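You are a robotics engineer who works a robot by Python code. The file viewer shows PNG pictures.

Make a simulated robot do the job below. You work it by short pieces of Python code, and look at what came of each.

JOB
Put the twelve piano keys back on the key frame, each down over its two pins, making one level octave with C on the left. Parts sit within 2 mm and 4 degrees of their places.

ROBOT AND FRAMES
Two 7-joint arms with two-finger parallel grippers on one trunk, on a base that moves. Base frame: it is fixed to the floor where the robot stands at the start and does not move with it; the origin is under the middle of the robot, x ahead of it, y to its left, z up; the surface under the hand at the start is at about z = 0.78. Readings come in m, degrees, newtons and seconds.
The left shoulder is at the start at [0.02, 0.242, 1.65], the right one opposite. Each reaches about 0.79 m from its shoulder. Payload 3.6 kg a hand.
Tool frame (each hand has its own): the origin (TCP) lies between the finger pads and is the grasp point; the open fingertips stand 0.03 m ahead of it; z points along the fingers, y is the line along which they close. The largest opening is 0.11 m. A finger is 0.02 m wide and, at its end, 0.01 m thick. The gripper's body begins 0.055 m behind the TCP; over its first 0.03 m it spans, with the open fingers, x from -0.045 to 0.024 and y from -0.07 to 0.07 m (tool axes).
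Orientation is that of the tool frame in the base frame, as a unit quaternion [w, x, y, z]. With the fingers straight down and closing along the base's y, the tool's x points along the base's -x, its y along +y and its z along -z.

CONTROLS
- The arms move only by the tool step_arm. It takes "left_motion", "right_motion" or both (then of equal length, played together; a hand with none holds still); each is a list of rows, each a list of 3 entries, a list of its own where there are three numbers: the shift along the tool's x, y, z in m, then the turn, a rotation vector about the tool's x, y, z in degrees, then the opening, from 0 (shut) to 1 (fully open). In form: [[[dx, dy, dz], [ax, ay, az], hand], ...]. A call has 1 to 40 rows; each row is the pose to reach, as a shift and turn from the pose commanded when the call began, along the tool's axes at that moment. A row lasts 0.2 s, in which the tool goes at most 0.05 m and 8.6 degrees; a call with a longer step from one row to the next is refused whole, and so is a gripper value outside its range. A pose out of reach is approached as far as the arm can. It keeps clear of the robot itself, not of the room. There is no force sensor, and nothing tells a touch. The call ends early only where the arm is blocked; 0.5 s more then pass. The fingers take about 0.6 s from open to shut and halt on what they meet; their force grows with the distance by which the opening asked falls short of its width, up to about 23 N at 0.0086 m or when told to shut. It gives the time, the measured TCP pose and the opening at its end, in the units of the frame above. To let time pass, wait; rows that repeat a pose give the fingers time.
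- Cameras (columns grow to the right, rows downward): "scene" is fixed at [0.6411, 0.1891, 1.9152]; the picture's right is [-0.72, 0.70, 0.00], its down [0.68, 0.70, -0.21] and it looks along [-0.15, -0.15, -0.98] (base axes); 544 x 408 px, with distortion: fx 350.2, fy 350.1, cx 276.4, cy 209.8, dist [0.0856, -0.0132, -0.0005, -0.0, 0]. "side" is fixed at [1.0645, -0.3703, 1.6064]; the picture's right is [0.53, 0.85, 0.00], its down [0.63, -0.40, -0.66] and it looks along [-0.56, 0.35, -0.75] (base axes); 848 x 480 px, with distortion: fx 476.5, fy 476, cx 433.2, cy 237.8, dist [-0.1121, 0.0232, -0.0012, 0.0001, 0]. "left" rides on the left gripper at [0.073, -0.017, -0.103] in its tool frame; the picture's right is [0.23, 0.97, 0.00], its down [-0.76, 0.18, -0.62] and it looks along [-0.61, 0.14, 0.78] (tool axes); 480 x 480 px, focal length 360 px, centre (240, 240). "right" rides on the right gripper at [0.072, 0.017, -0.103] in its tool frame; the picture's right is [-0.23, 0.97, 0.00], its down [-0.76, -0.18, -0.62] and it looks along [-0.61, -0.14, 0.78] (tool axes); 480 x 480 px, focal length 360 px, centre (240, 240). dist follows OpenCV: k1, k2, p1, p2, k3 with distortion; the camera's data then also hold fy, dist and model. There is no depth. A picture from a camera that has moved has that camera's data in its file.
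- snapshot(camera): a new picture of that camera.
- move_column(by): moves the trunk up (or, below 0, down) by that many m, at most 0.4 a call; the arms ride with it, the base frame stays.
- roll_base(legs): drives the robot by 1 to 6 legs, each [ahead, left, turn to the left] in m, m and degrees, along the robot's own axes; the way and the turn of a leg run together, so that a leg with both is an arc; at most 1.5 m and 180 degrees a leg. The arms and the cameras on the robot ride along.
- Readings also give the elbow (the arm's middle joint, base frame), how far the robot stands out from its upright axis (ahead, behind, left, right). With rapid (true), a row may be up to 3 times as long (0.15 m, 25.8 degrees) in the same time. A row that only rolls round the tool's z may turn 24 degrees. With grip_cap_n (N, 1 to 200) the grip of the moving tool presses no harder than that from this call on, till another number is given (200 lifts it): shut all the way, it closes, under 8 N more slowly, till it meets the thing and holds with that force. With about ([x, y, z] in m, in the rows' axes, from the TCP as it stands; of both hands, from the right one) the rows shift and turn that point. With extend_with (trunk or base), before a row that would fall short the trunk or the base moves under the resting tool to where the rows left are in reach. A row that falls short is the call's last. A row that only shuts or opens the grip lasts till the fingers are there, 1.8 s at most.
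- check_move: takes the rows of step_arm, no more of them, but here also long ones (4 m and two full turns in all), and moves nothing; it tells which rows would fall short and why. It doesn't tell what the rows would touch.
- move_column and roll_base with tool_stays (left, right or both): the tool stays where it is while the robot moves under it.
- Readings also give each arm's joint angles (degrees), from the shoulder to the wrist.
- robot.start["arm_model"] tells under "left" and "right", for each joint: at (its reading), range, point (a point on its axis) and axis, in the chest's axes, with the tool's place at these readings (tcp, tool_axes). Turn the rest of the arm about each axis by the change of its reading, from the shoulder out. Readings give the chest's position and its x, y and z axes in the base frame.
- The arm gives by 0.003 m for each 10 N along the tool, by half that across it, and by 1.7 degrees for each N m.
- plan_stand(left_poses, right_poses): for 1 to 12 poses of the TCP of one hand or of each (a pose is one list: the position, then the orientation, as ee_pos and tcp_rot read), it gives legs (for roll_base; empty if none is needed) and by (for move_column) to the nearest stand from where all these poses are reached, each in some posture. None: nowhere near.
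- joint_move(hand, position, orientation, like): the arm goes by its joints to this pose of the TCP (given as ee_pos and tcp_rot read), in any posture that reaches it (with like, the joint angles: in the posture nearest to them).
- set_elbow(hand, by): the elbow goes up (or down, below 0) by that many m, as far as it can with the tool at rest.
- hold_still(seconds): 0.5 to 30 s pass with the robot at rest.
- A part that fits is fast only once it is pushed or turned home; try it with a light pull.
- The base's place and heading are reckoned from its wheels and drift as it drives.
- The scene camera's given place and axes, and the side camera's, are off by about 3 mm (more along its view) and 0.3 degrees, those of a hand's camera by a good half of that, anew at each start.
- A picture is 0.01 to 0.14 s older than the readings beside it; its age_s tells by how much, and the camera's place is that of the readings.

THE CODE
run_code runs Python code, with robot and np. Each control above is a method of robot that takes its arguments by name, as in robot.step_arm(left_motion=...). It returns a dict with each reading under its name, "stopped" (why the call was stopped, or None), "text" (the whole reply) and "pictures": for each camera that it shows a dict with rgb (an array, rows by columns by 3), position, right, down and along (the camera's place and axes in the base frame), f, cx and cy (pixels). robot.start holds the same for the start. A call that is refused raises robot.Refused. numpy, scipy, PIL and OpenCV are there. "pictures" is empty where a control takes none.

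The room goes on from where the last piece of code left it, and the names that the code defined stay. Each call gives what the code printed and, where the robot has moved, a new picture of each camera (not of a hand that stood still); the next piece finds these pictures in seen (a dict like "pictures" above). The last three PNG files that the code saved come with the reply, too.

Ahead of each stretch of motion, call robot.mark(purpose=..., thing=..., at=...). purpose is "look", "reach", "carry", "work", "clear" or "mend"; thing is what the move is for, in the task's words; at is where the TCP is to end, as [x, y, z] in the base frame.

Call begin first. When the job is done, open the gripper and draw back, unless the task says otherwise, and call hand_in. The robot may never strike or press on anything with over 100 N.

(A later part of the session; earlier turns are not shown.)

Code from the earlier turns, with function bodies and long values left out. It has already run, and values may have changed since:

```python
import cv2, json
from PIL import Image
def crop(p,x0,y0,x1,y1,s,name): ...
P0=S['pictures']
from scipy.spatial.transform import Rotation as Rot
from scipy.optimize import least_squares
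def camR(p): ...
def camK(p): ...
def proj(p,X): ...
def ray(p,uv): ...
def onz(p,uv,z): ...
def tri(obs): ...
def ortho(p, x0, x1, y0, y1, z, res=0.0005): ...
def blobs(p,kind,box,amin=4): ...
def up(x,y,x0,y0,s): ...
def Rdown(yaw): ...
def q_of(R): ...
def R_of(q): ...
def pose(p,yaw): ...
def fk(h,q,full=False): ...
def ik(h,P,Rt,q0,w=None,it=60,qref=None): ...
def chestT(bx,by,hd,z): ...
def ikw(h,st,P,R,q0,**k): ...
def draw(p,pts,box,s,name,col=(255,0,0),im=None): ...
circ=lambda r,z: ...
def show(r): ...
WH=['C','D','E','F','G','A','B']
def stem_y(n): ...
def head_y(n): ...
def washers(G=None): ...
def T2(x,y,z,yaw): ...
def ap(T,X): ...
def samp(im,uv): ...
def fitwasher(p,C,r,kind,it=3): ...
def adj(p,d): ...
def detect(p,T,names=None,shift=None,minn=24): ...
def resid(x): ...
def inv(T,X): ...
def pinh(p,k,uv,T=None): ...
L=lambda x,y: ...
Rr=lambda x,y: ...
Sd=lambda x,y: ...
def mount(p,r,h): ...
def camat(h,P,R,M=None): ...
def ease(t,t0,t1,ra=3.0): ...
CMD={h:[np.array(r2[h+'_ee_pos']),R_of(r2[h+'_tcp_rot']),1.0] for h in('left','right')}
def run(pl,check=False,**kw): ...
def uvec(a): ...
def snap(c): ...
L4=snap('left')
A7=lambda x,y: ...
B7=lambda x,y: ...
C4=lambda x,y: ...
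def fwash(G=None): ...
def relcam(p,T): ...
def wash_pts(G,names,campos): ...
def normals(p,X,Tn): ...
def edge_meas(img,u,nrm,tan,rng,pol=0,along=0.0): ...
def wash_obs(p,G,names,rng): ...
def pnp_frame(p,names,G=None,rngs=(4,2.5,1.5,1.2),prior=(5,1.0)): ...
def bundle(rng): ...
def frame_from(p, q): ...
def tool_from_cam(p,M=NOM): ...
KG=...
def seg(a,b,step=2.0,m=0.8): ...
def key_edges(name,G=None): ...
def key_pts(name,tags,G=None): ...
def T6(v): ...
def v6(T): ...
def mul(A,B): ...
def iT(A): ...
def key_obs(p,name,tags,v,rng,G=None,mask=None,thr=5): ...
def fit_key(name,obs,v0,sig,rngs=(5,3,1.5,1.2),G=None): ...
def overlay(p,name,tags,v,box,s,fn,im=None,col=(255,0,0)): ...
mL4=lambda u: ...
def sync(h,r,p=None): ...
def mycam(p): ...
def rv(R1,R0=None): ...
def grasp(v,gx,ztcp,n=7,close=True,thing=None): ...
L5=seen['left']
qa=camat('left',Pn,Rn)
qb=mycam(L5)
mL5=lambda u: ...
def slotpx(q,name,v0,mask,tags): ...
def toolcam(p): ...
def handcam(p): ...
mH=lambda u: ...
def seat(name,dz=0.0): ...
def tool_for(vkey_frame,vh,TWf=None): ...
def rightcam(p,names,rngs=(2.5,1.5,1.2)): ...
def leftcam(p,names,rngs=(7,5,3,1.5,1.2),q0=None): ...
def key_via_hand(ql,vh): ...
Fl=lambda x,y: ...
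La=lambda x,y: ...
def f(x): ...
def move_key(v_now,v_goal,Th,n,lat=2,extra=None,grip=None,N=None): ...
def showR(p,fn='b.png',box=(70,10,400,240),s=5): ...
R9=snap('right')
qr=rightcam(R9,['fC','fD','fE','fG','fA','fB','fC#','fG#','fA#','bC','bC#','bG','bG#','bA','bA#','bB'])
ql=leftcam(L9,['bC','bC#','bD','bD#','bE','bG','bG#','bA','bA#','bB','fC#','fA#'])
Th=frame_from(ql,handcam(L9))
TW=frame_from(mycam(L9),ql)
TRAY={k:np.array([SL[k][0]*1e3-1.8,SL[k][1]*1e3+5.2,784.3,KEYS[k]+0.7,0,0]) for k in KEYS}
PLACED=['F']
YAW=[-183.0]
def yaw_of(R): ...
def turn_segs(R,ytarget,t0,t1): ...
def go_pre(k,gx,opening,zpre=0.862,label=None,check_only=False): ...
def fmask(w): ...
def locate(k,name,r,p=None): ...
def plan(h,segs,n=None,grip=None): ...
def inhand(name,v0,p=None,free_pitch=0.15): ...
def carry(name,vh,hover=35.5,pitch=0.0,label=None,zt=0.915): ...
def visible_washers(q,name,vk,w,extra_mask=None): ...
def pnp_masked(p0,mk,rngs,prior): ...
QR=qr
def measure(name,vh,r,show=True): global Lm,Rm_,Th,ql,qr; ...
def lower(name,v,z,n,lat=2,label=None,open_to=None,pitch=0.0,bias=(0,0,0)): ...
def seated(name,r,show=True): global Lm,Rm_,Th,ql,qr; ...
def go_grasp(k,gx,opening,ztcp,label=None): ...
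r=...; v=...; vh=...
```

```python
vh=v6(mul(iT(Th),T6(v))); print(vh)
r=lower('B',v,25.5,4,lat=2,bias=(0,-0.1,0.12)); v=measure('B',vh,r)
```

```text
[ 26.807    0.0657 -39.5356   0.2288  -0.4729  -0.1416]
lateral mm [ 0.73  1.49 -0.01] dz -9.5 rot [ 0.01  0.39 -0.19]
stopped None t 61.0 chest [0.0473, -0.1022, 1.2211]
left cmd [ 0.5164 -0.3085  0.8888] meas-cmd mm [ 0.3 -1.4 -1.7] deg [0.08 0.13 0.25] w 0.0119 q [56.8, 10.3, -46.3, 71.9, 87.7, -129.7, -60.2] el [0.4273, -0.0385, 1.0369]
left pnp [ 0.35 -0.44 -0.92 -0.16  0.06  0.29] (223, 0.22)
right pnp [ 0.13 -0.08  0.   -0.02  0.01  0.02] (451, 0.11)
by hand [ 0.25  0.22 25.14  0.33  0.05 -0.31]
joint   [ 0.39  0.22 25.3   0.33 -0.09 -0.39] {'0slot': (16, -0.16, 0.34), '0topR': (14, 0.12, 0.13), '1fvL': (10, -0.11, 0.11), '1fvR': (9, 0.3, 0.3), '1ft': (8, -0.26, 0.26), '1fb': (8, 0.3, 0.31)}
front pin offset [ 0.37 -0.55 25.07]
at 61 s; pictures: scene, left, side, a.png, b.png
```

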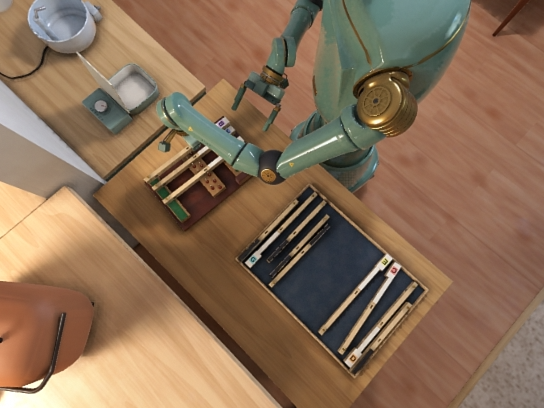

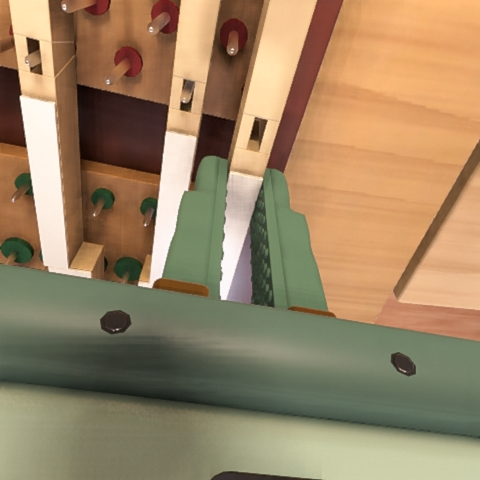

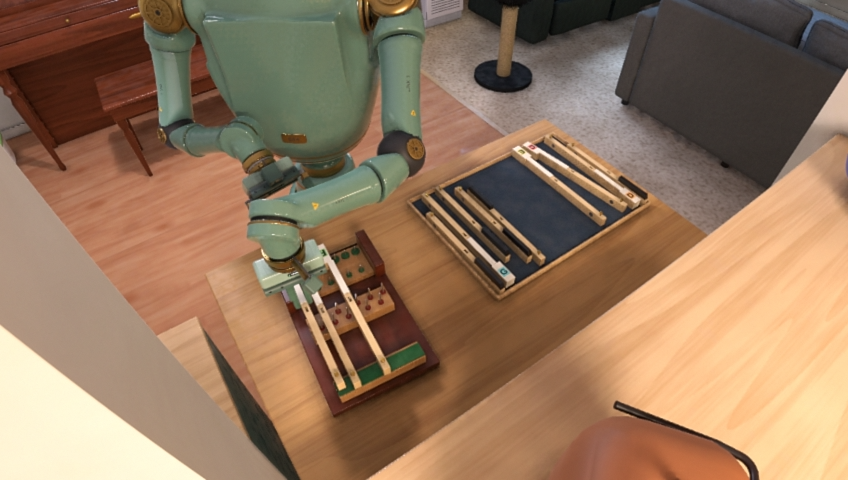

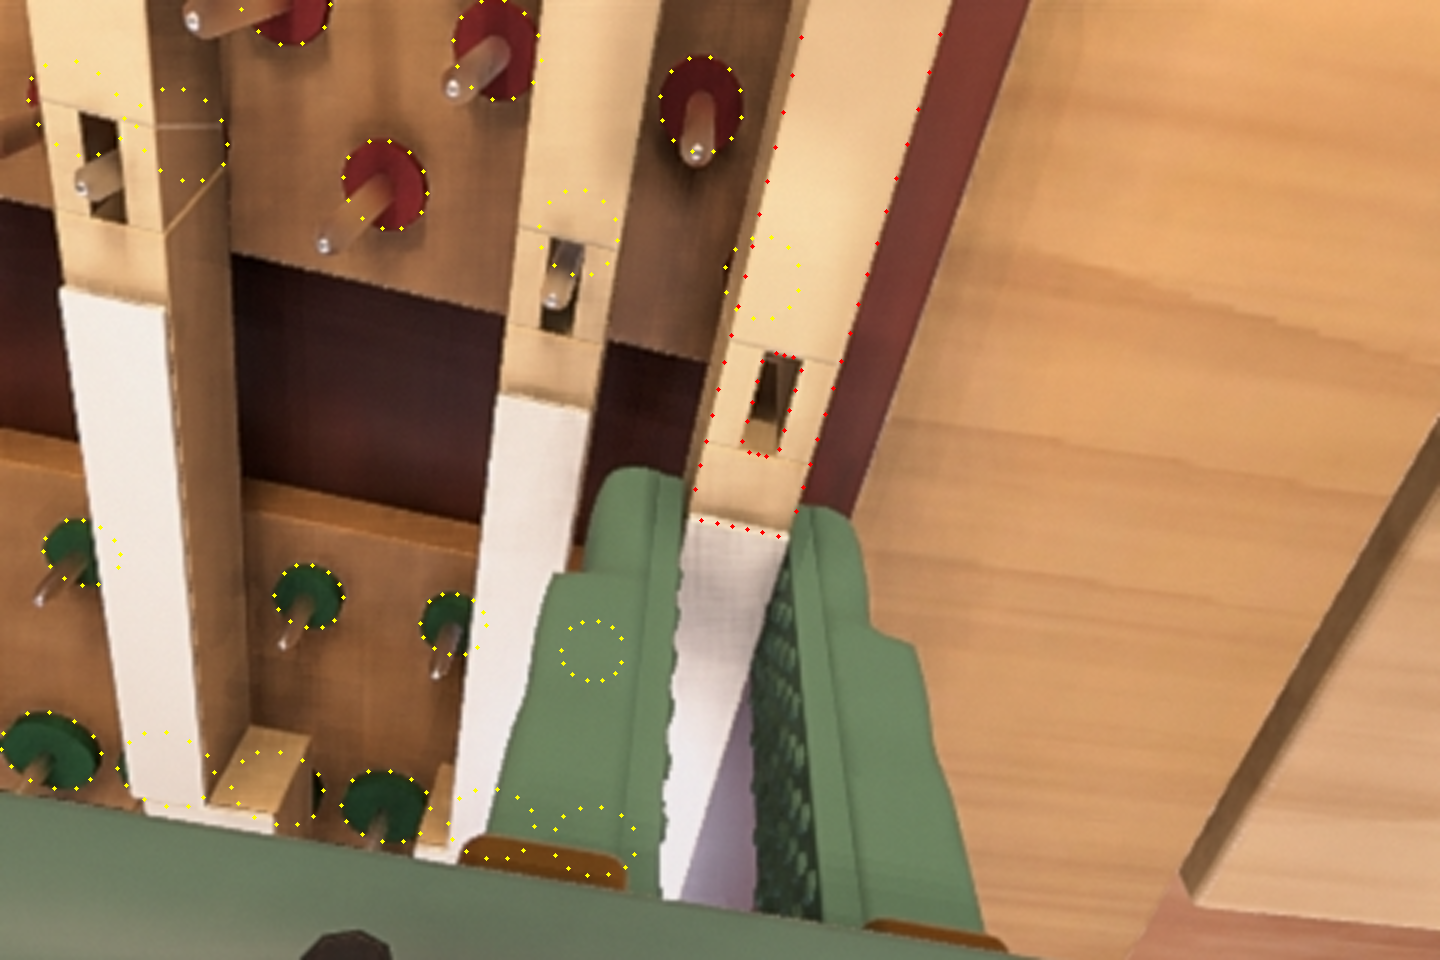

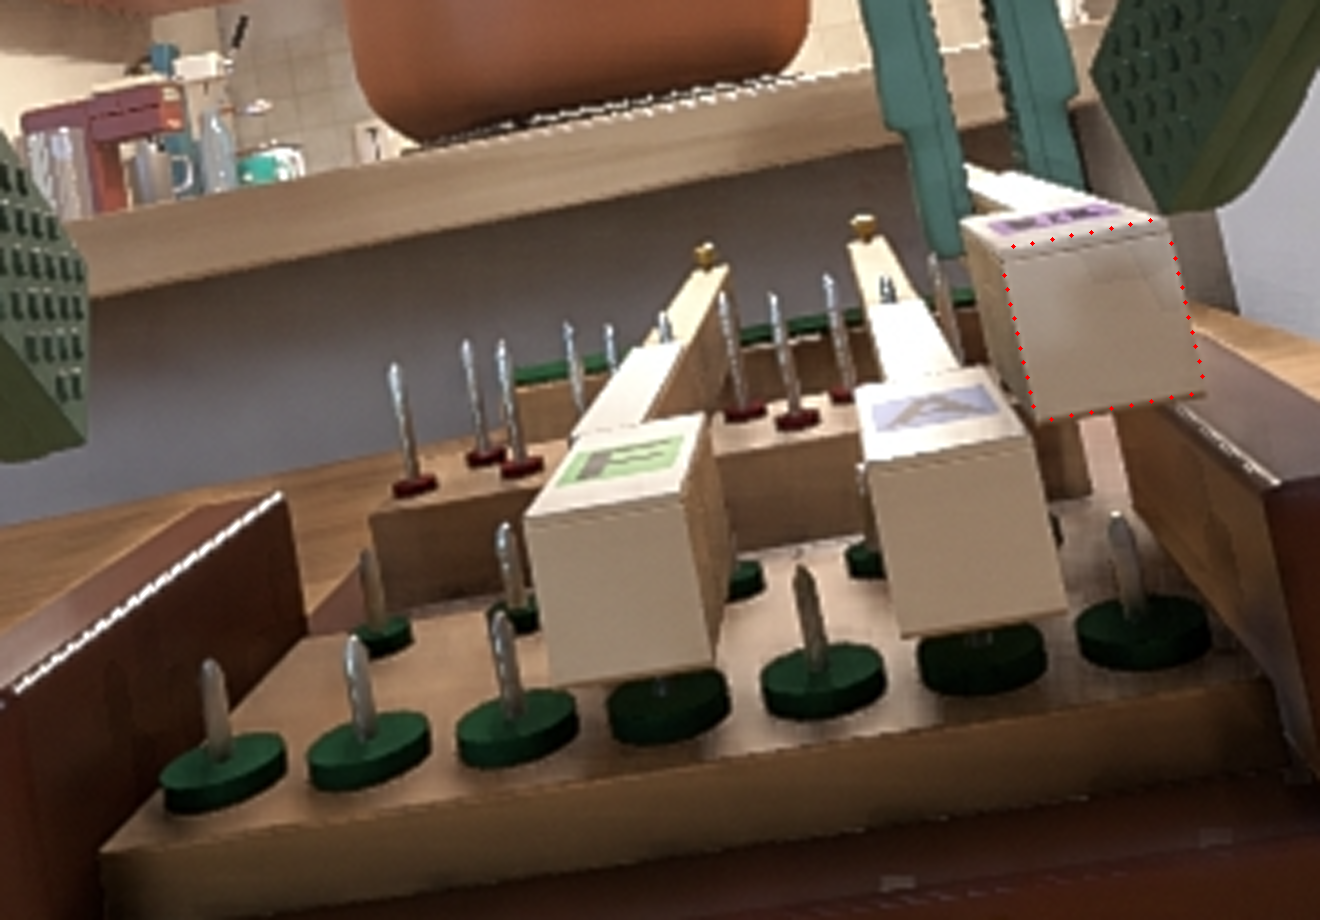

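```python
def lower(name,v,z,n,lat=2,label=None,open_to=None,pitch=0.0,bias=(0,0,0),keep=0.5):
    g=seat(name,z); g[4]=pitch+keep*(v[4]-pitch); g[5]=keep*v[5]; g[[0,1,3]]+=bias
    pl,P=move_key(v,g,Th,n,lat=lat,grip=[(n+1,n+2,open_to/110)] if open_to else None,N=n+2 if open_to else None)
    robot.mark(purpose='carry',thing=label or 'key '+name,at=[float(a) for a in P])
    return run(dict(left=pl))
r=lower('B',v,0.8,7,lat=2,open_to=17.5,bias=(0.1,0.0,0.2)); v=seated('B',r)
```

```text
lateral mm [-0.28 -0.28 -0.  ] dz -24.5 rot [ 0.2   0.03 -0.13]
stopped None t 63.2 chest [0.0472, -0.1019, 1.2211]
left cmd [ 0.5162 -0.3088  0.8644] meas-cmd mm [-0.1 -1.7 -2. ] deg [0.34 0.08 0.38] w 0.017 q [55.5, 9.4, -46.8, 68.4, 83.0, -124.4, -65.0] el [0.4218, -0.0384, 1.0274]
left pnp [ 1.42 -0.72 -1.6  -0.18  0.45  0.45] (137, 0.27)
right pnp [ 0.2  -0.57  0.05 -0.05  0.    0.05] (432, 0.12)
seated B [-0.44 -0.02  0.53  0.21 -0.02 -0.57] {'0slot': (16, -0.18, 0.24), '0topR': (14, 0.13, 0.14), '1fvL': (10, -0.02, 0.09), '1fvR': (9, 0.19, 0.25), '1ft': (8, -0.03, 0.1), '1fb': (8, -0.2, 0.54)}
at 63 s; pictures: scene, left, side, a.png, b.png
```

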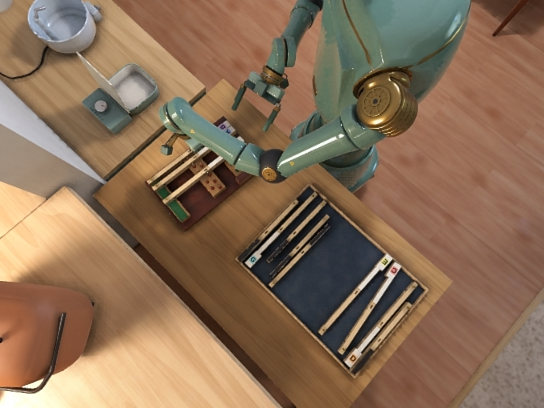

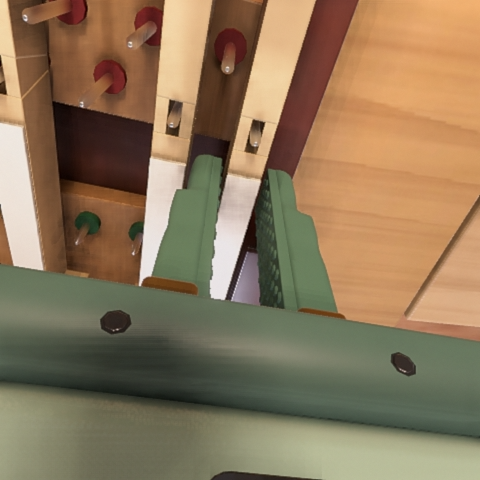

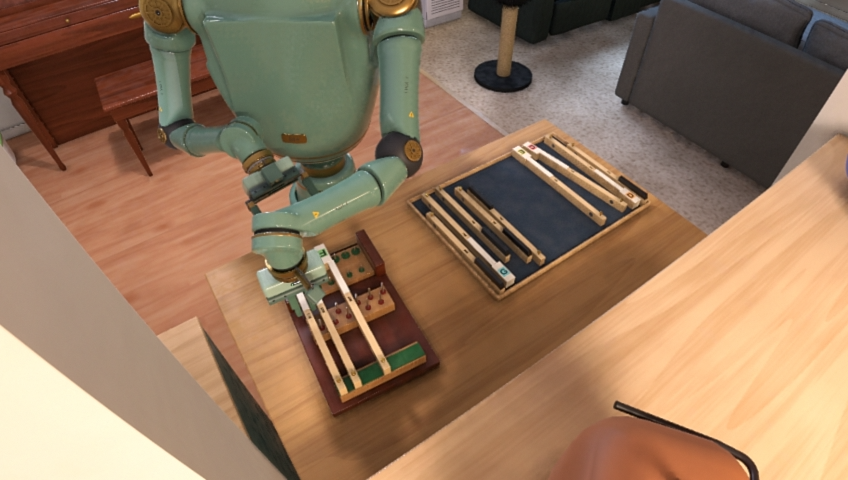

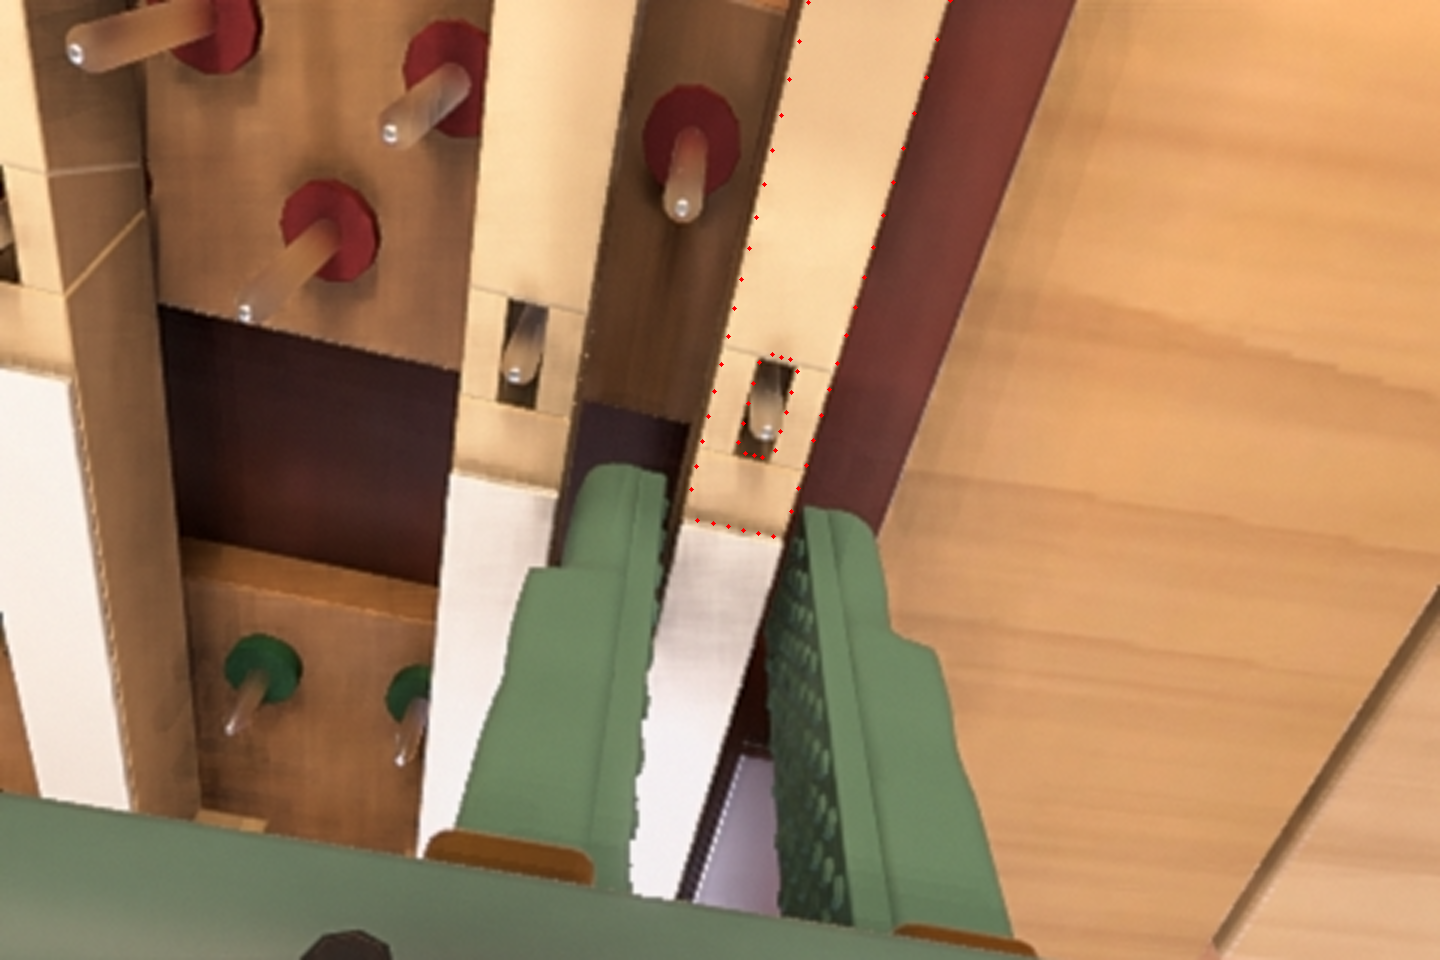

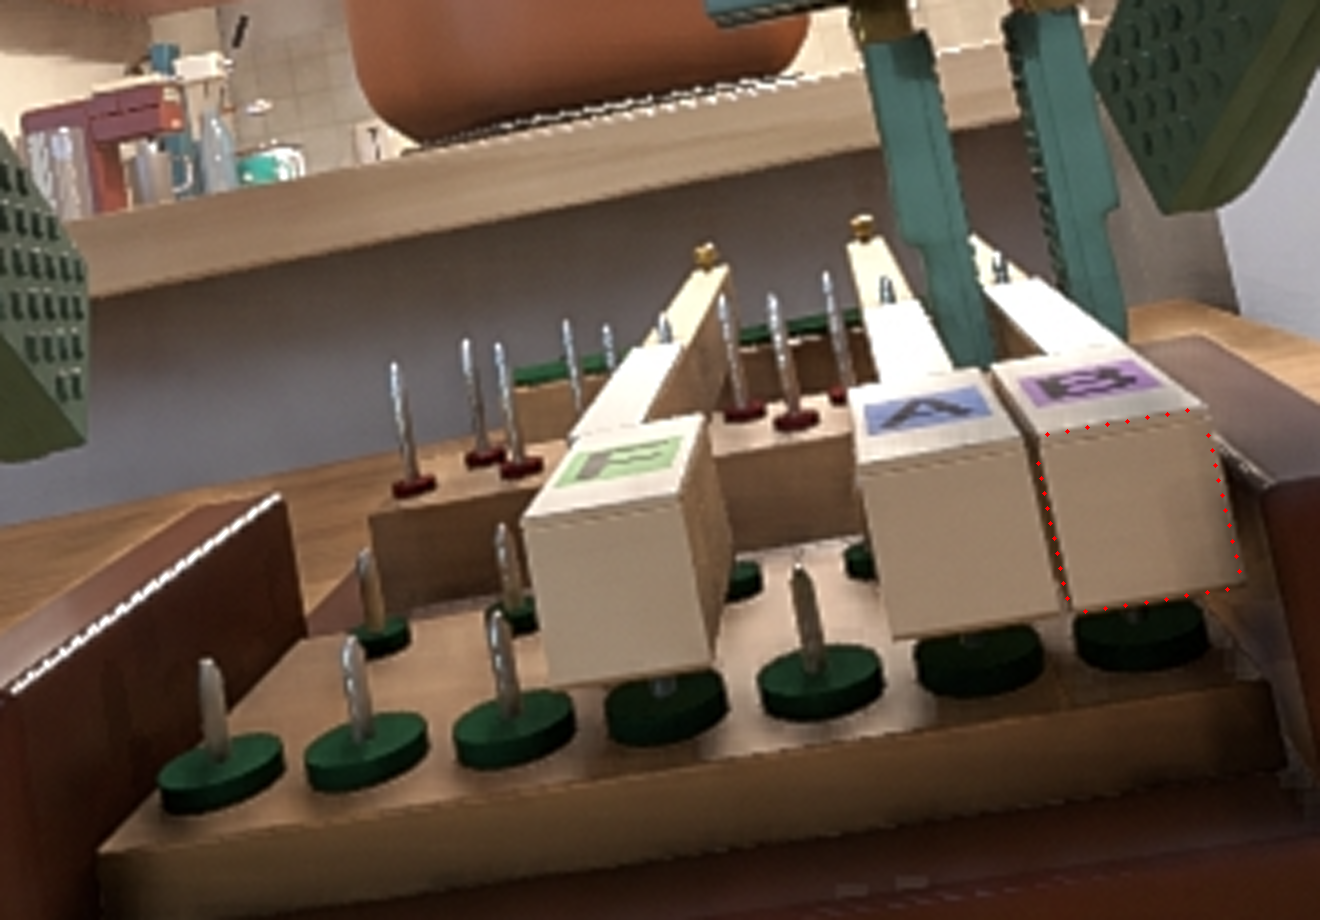

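```python
PLACED.append('B')
def shift(a,b,box):
    x0,y0,x1,y1=box; g=lambda p:cv2.GaussianBlur(cv2.cvtColor(p['rgb'],cv2.COLOR_RGB2GRAY).astype(np.float32),(0,0),0.8)
    A=g(a)[y0:y1,x0:x1]; W=np.array([[1,0,x0],[0,1,y0]],np.float32)
    cc,W=cv2.findTransformECC(A,g(b),W,cv2.MOTION_TRANSLATION,(3,100,1e-6),None,1); return np.round(W[:,2]-[x0,y0],2),round(cc,3)
for nm,box in dict(mug=(320,185,375,225),clock=(150,275,195,300),fC_D=(290,30,365,65),letter=(135,0,220,14),cheekL=(345,40,420,110),cheekR=(25,45,80,120),bC=(262,108,305,160),tray=(420,60,478,105)).items():
    print(nm,shift(R9,Rm_,box))
print('left hand in frame',v6(frame_from(ql,handcam(Lm)))-seat('B'))
for n_ in('A',):
    vv,info=fit_key(n_,[(ql,['slot','topR','topL'],fmask(17)),(qr,['fvL','fvR','ft','fb'],None)],seat(n_),[1,1,1,.5,.5,1.5],rngs=(2.5,1.5,1.2)); print(n_,vv-seat(n_))
crop(Lm,140,120,320,260,7,'a.png'); showR(Rm_,'b.png',(80,40,220,200),8)
```

```text
mug (array([-0.03,  0.06]), 0.994)
clock (array([5.85, 3.81]), 0.544)
fC_D (array([ 0.87, -0.13]), 0.985)
letter (array([ 0.9 , -0.26]), 0.971)
cheekL (array([ 0.64, -0.11]), 0.994)
cheekR (array([0.91, 0.3 ]), 0.999)
bC (array([ 0.46, -0.  ]), 0.914)
tray (array([-0.09,  0.06]), 0.999)
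left hand in frame [-25.9819  -0.5244  40.2537   0.1283   0.9508  -0.0046]
A [ 0.0121  0.1274  1.3591 -0.0173 -0.3624 -0.3079]
at 63 s; pictures: a.png, b.png
```

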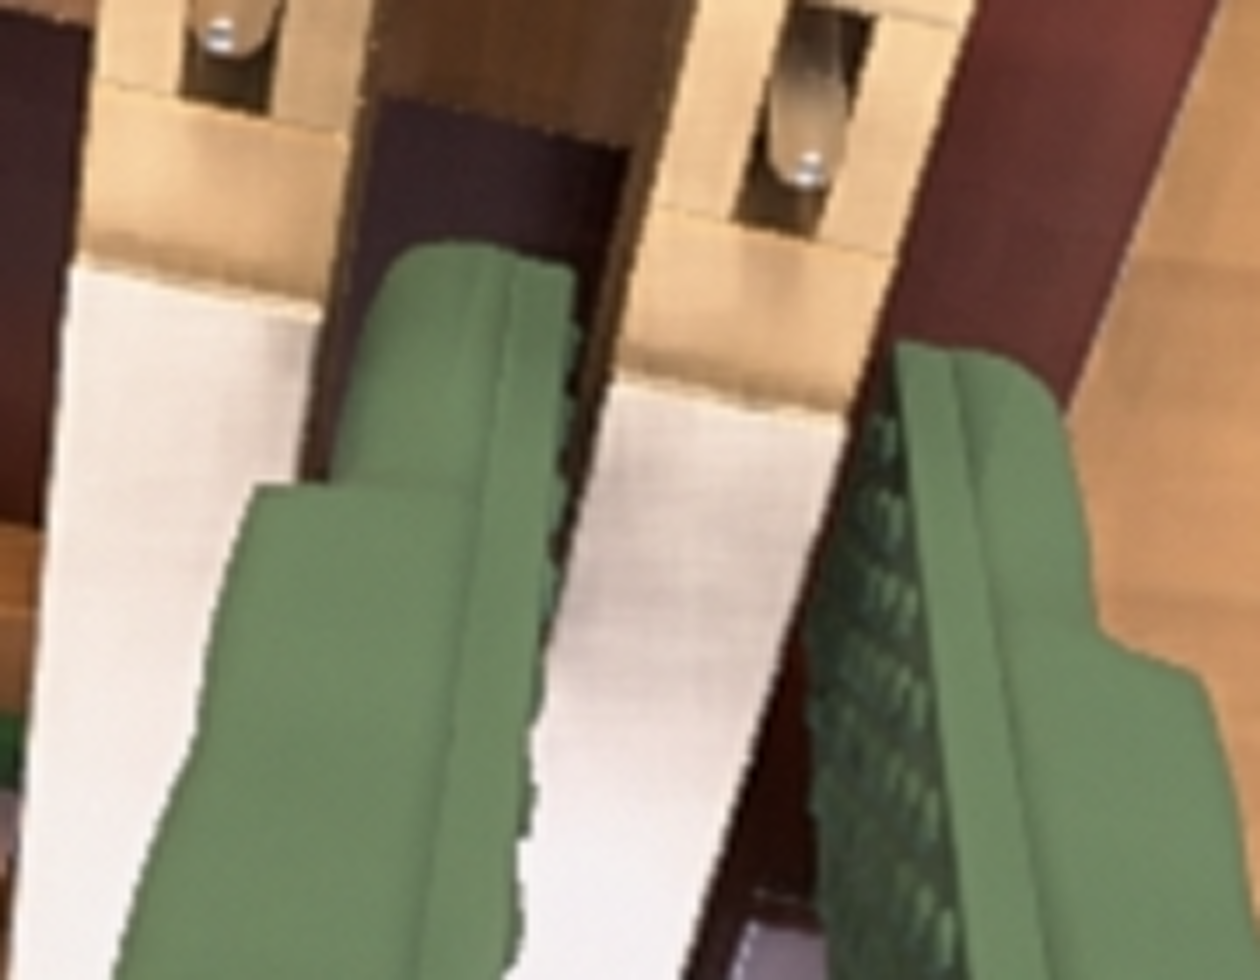

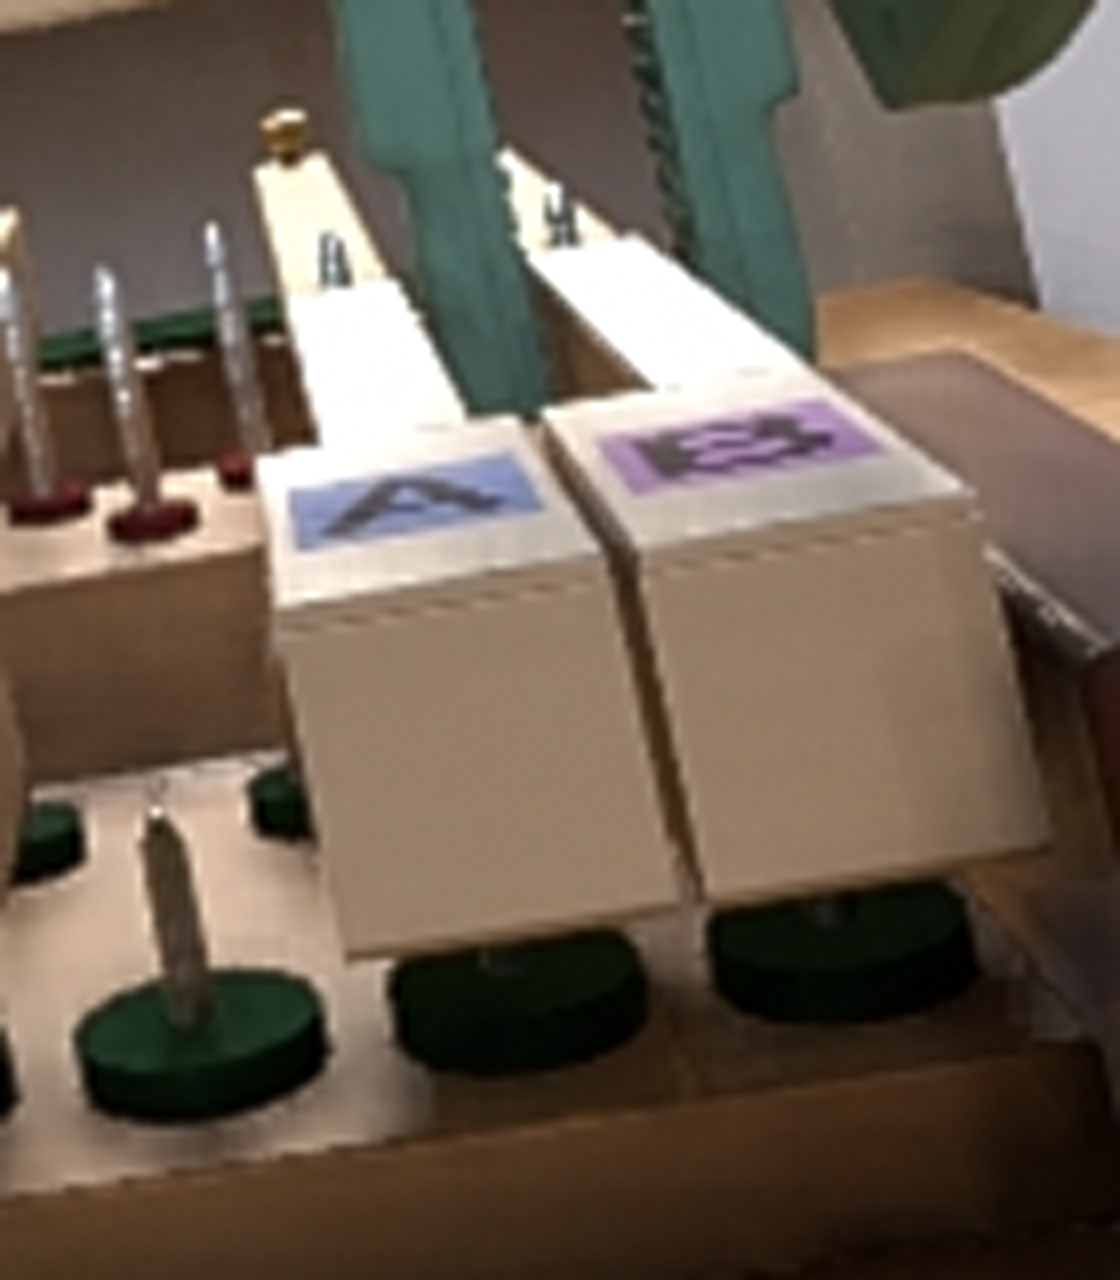

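```python
QR=qr
crop(L5,300,180,400,300,10,'a.png'); crop(L4,270,120,350,290,8,'b.png')
crop(P0['right'],335,190,365,262,14,'c.png')
```

```text
at 63 s; pictures: a.png, b.png, c.png
```

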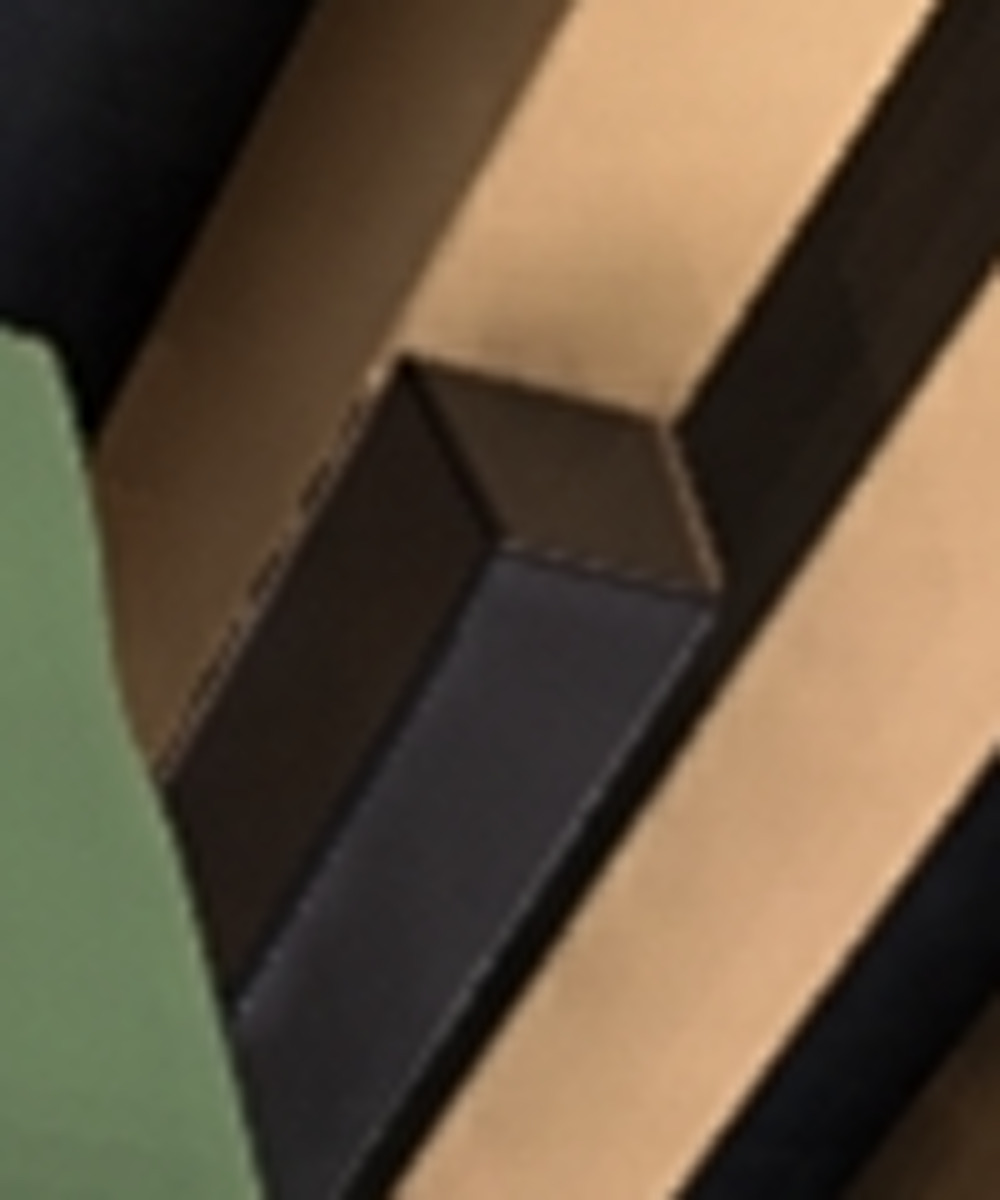

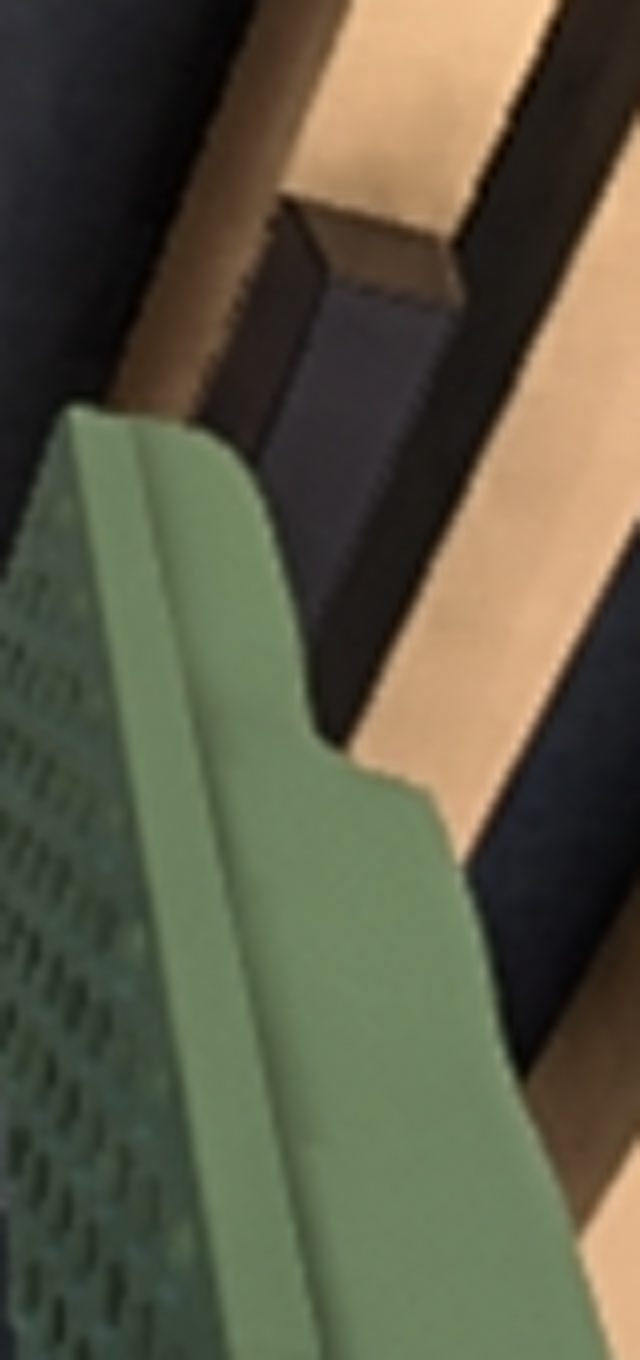

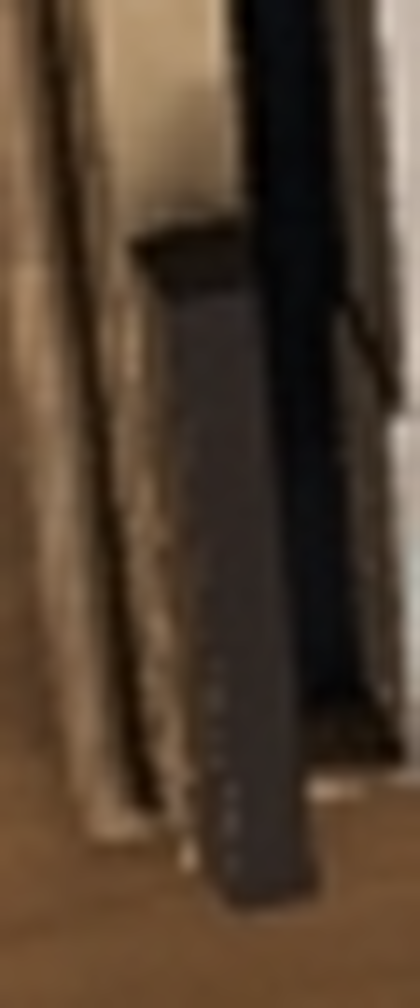

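```python
Aa=lambda x,y:up(x,y,300,180,10); Bb=lambda x,y:up(x,y,270,120,8)
va,_=fit_key('C#',[(qa,['slot','topL','topR'],mL4)],TRAY['k4'],[5,5,0.01,2,.01,.01],rngs=(6,4,2,1.2)); vb=TRAY['k4']
def f(x):
    bx0,bx1,bH,wb,wt=x; H=KG['H']; out=[]
    for q_,v_,us in((qb,vb,[Aa(402,350),Aa(677,424),Aa(497,543),Aa(726,598)]),(qa,va,[Bb(281,190),Bb(452,238),Bb(328,277),Bb(467,311)])):
        X=np.array([[bx0,wb/2,H],[bx0,-wb/2,H],[bx1,wt/2,H+bH],[bx1,-wt/2,H+bH]])*1e-3
        out+=list((proj(q_,ap(T6(v_),X))-np.array(us)).ravel())
    return np.array(out)
s=least_squares(f,[-35,-35,12,11.5,9.5]); print(s.x,np.round(s.fun,1))
print(inv(T6(va),onz(qa,[C4(738,1082),C4(704,1040),C4(706,962)],0.806))*1e3)
```

```text
[-34.8231 -34.7557  12.4311  12.185    9.4171] [-1.1 -0.4 -0.8 -0.8  0.1 -0.   0.1  0.1 -0.3  0.1 -0.5 -0.3 -0.1 -0.2 -0.3  0.1]
[[-128.7121   -1.1882   21.6993]
 [-120.9834    7.3034   21.6995]
 [-104.7863   11.8571   21.6995]]
at 63 s; pictures: none, as the robot has not moved
```

```python
KG.update(bx0=-35.,bH=12.5,bWb=12.,bWt=9.5,bxf=-122.)
GXB=-47.; ZB=0.8394
TW=(Rot.from_euler('z',-0.25,degrees=True).as_matrix()@TW[0],TW[1]+[-0.0002,0.0012,0.0003]); print(v6(TW))
r=go_pre('k1',GXB,24,zpre=0.866,label='black key for A#')
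if r: v=locate('k1','A#',r); Lp=snap('left')
```

```text
[ 546.4234 -234.7858  823.2539   -3.0559   -0.1319   -0.1838]
every row is in reach
stopped None t 69.6 chest [0.0477, -0.1021, 1.2195]
left cmd [0.5865 0.0509 0.866 ] meas-cmd mm [ 0.7 -1.8 -0.8] deg [0.11 0.   0.15] w 0.0244 q [25.2, 71.4, -34.7, 104.4, 97.9, -96.3, 92.9] el [0.4259, 0.2824, 1.1159]
located [542.5328  48.8081 784.3008 182.5443   0.0004  -0.0001] vs expected [ 2.98  0.06 -0.06] {'0slot': (16, 0.07, 0.21), '0topL': (15, -0.29, 0.29), '0topR': (16, 0.51, 0.51), '0bb': (6, -0.18, 0.18)}
at 70 s; pictures: scene, left, side, a.png
```

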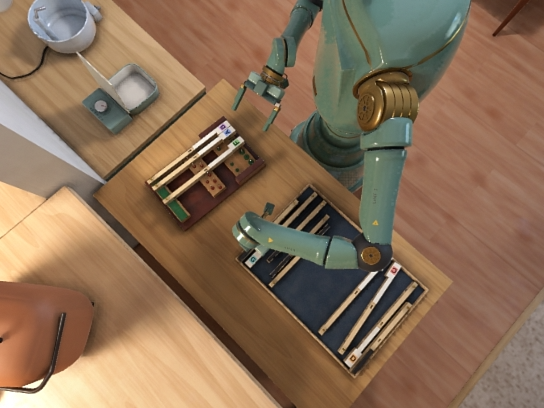

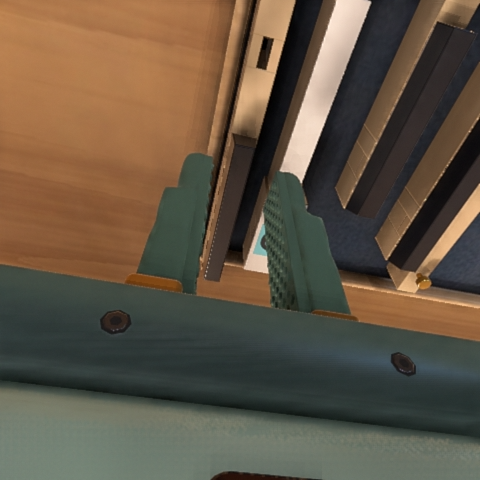

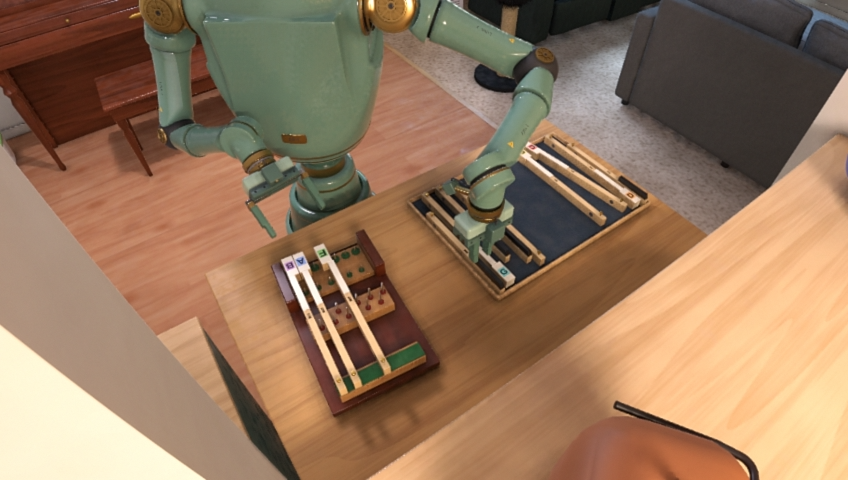

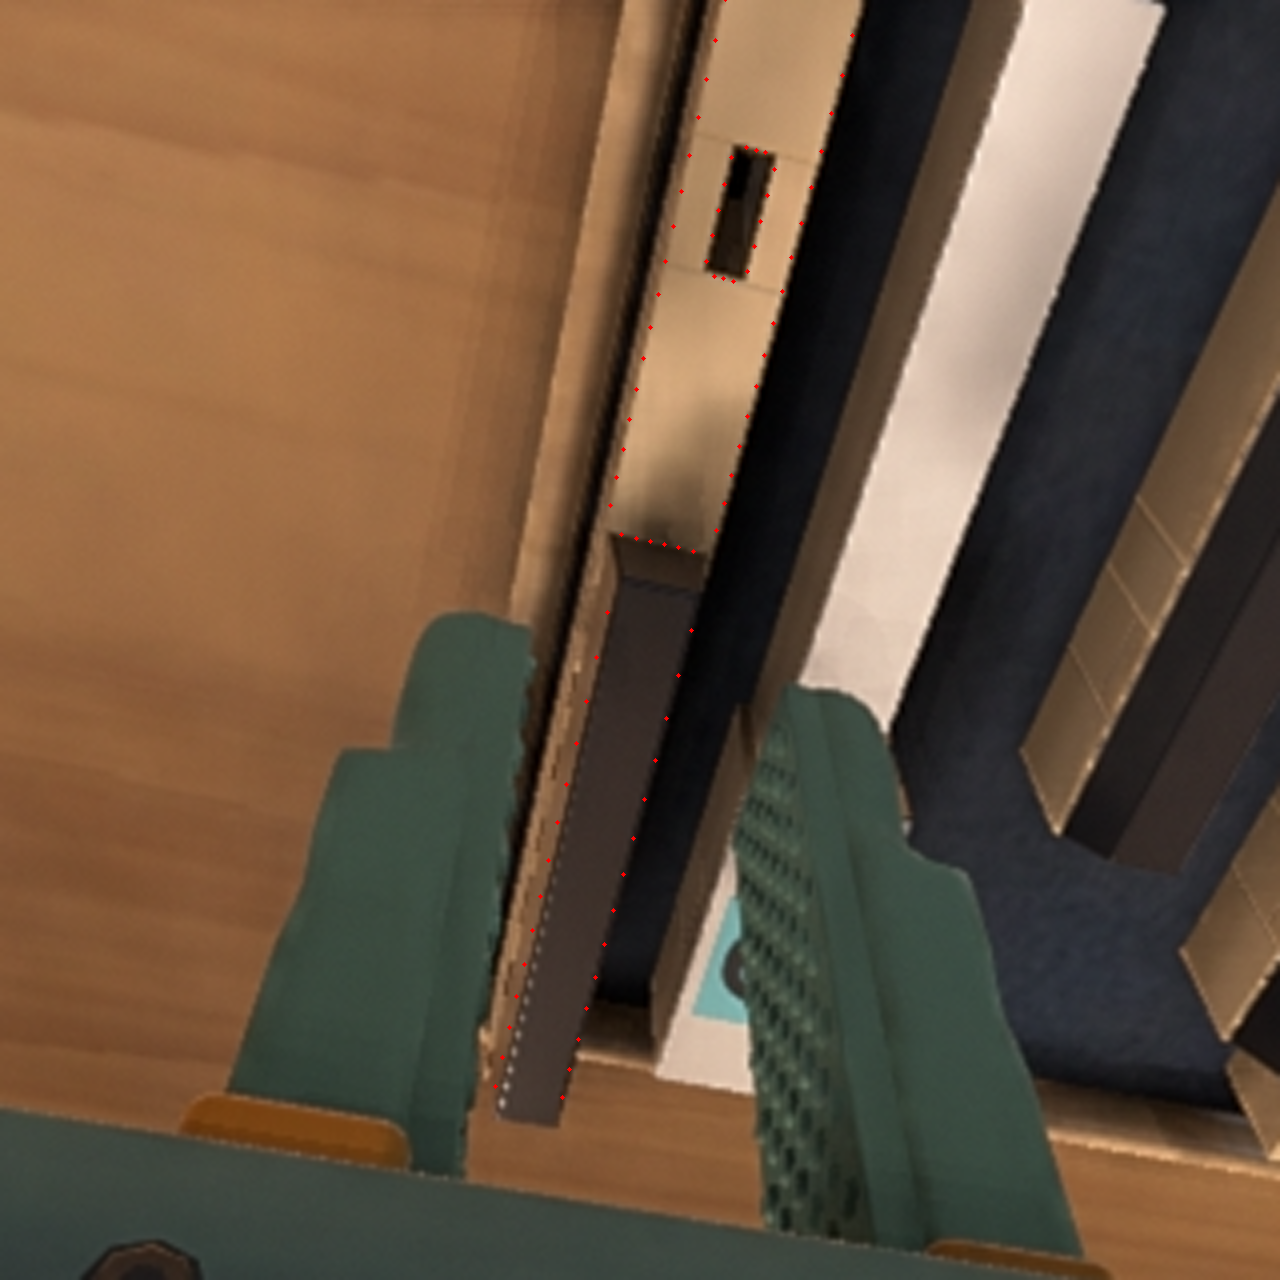

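```python
def grasp(v,gx,ztcp,n=5,thing=None,opening=None):
    P=ap(T6(v),[gx*1e-3,0,0]); P[2]=ztcp; R=Rdown(v[3]-180); d=P-CMD['left'][0]
    robot.mark(purpose='reach',thing=thing,at=[float(a) for a in P])
    k=max(2,n-3)
    pl=plan('left',[(0,k,d*[1,1,0],rv(R),2),(0,n,d*[0,0,1],None)],n+1,grip=([(0,1,opening/110)] if opening else [])+[(n,n+1,0.0)])
    print('shift',np.round(d*1e3,1),np.round(rv(R),2))
    return run(dict(left=pl))
vk1=v.copy()
qp=mycam(Lp)
for k,nm in(('G','G'),('k2','C#')):
    vv,info=fit_key(nm,[(qp,['whiteL','whiteR','wb'] if k=='G' else ['bb','botL','btL','btR'],fmask(24.4))],TRAY[k],[3,3,0.01,0.5,.01,.01],rngs=(6,4,2,1.2)); print(k,np.round(vv-TRAY[k],2),info)
r=grasp(vk1,GXB,ZB,n=5,thing='black key for A#',opening=19.5)
Lg=snap('left'); vh=inhand('A#',[47,0,-55.1,0,0,0],Lg)
overlay(handcam(Lg),'A#',['slot','topL','topR','bb','btL','btR'],vh,(130,0,380,320),4,'a.png'); 
```

```text
G [-0.    0.06  0.    0.12  0.   -0.  ] {'0whiteL': (19, -0.26, 0.26), '0whiteR': (19, 0.25, 0.25)}
k2 [-1.57 -0.87 -0.    0.77  0.    0.  ] {'0btL': (14, 0.5, 0.5), '0botL': (6, -0.87, 0.87), '0btR': (13, -0.23, 0.23), '0bb': (4, 0.03, 0.11)}
shift [  3.    0.  -26.6] [ 0.   -0.   -0.06]
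stopped None t 71.2 chest [0.0478, -0.1021, 1.2195]
left cmd [0.5895 0.0509 0.8394] meas-cmd mm [ 0.7 -0.7 -0.1] deg [0.23 0.12 0.21] w 0.0098 q [23.9, 68.7, -35.4, 100.8, 94.3, -93.6, 89.9] el [0.425, 0.2724, 1.1014]
in hand [ 46.8692   0.3099 -55.0986   0.3981   0.1845  -0.0002] {'0slot': (16, 0.09, 0.19), '0topL': (15, -0.29, 0.3), '0topR': (16, 0.33, 0.33), '0bb': (6, -0.4, 0.4)}
at 71 s; pictures: scene, left, side, a.png
```

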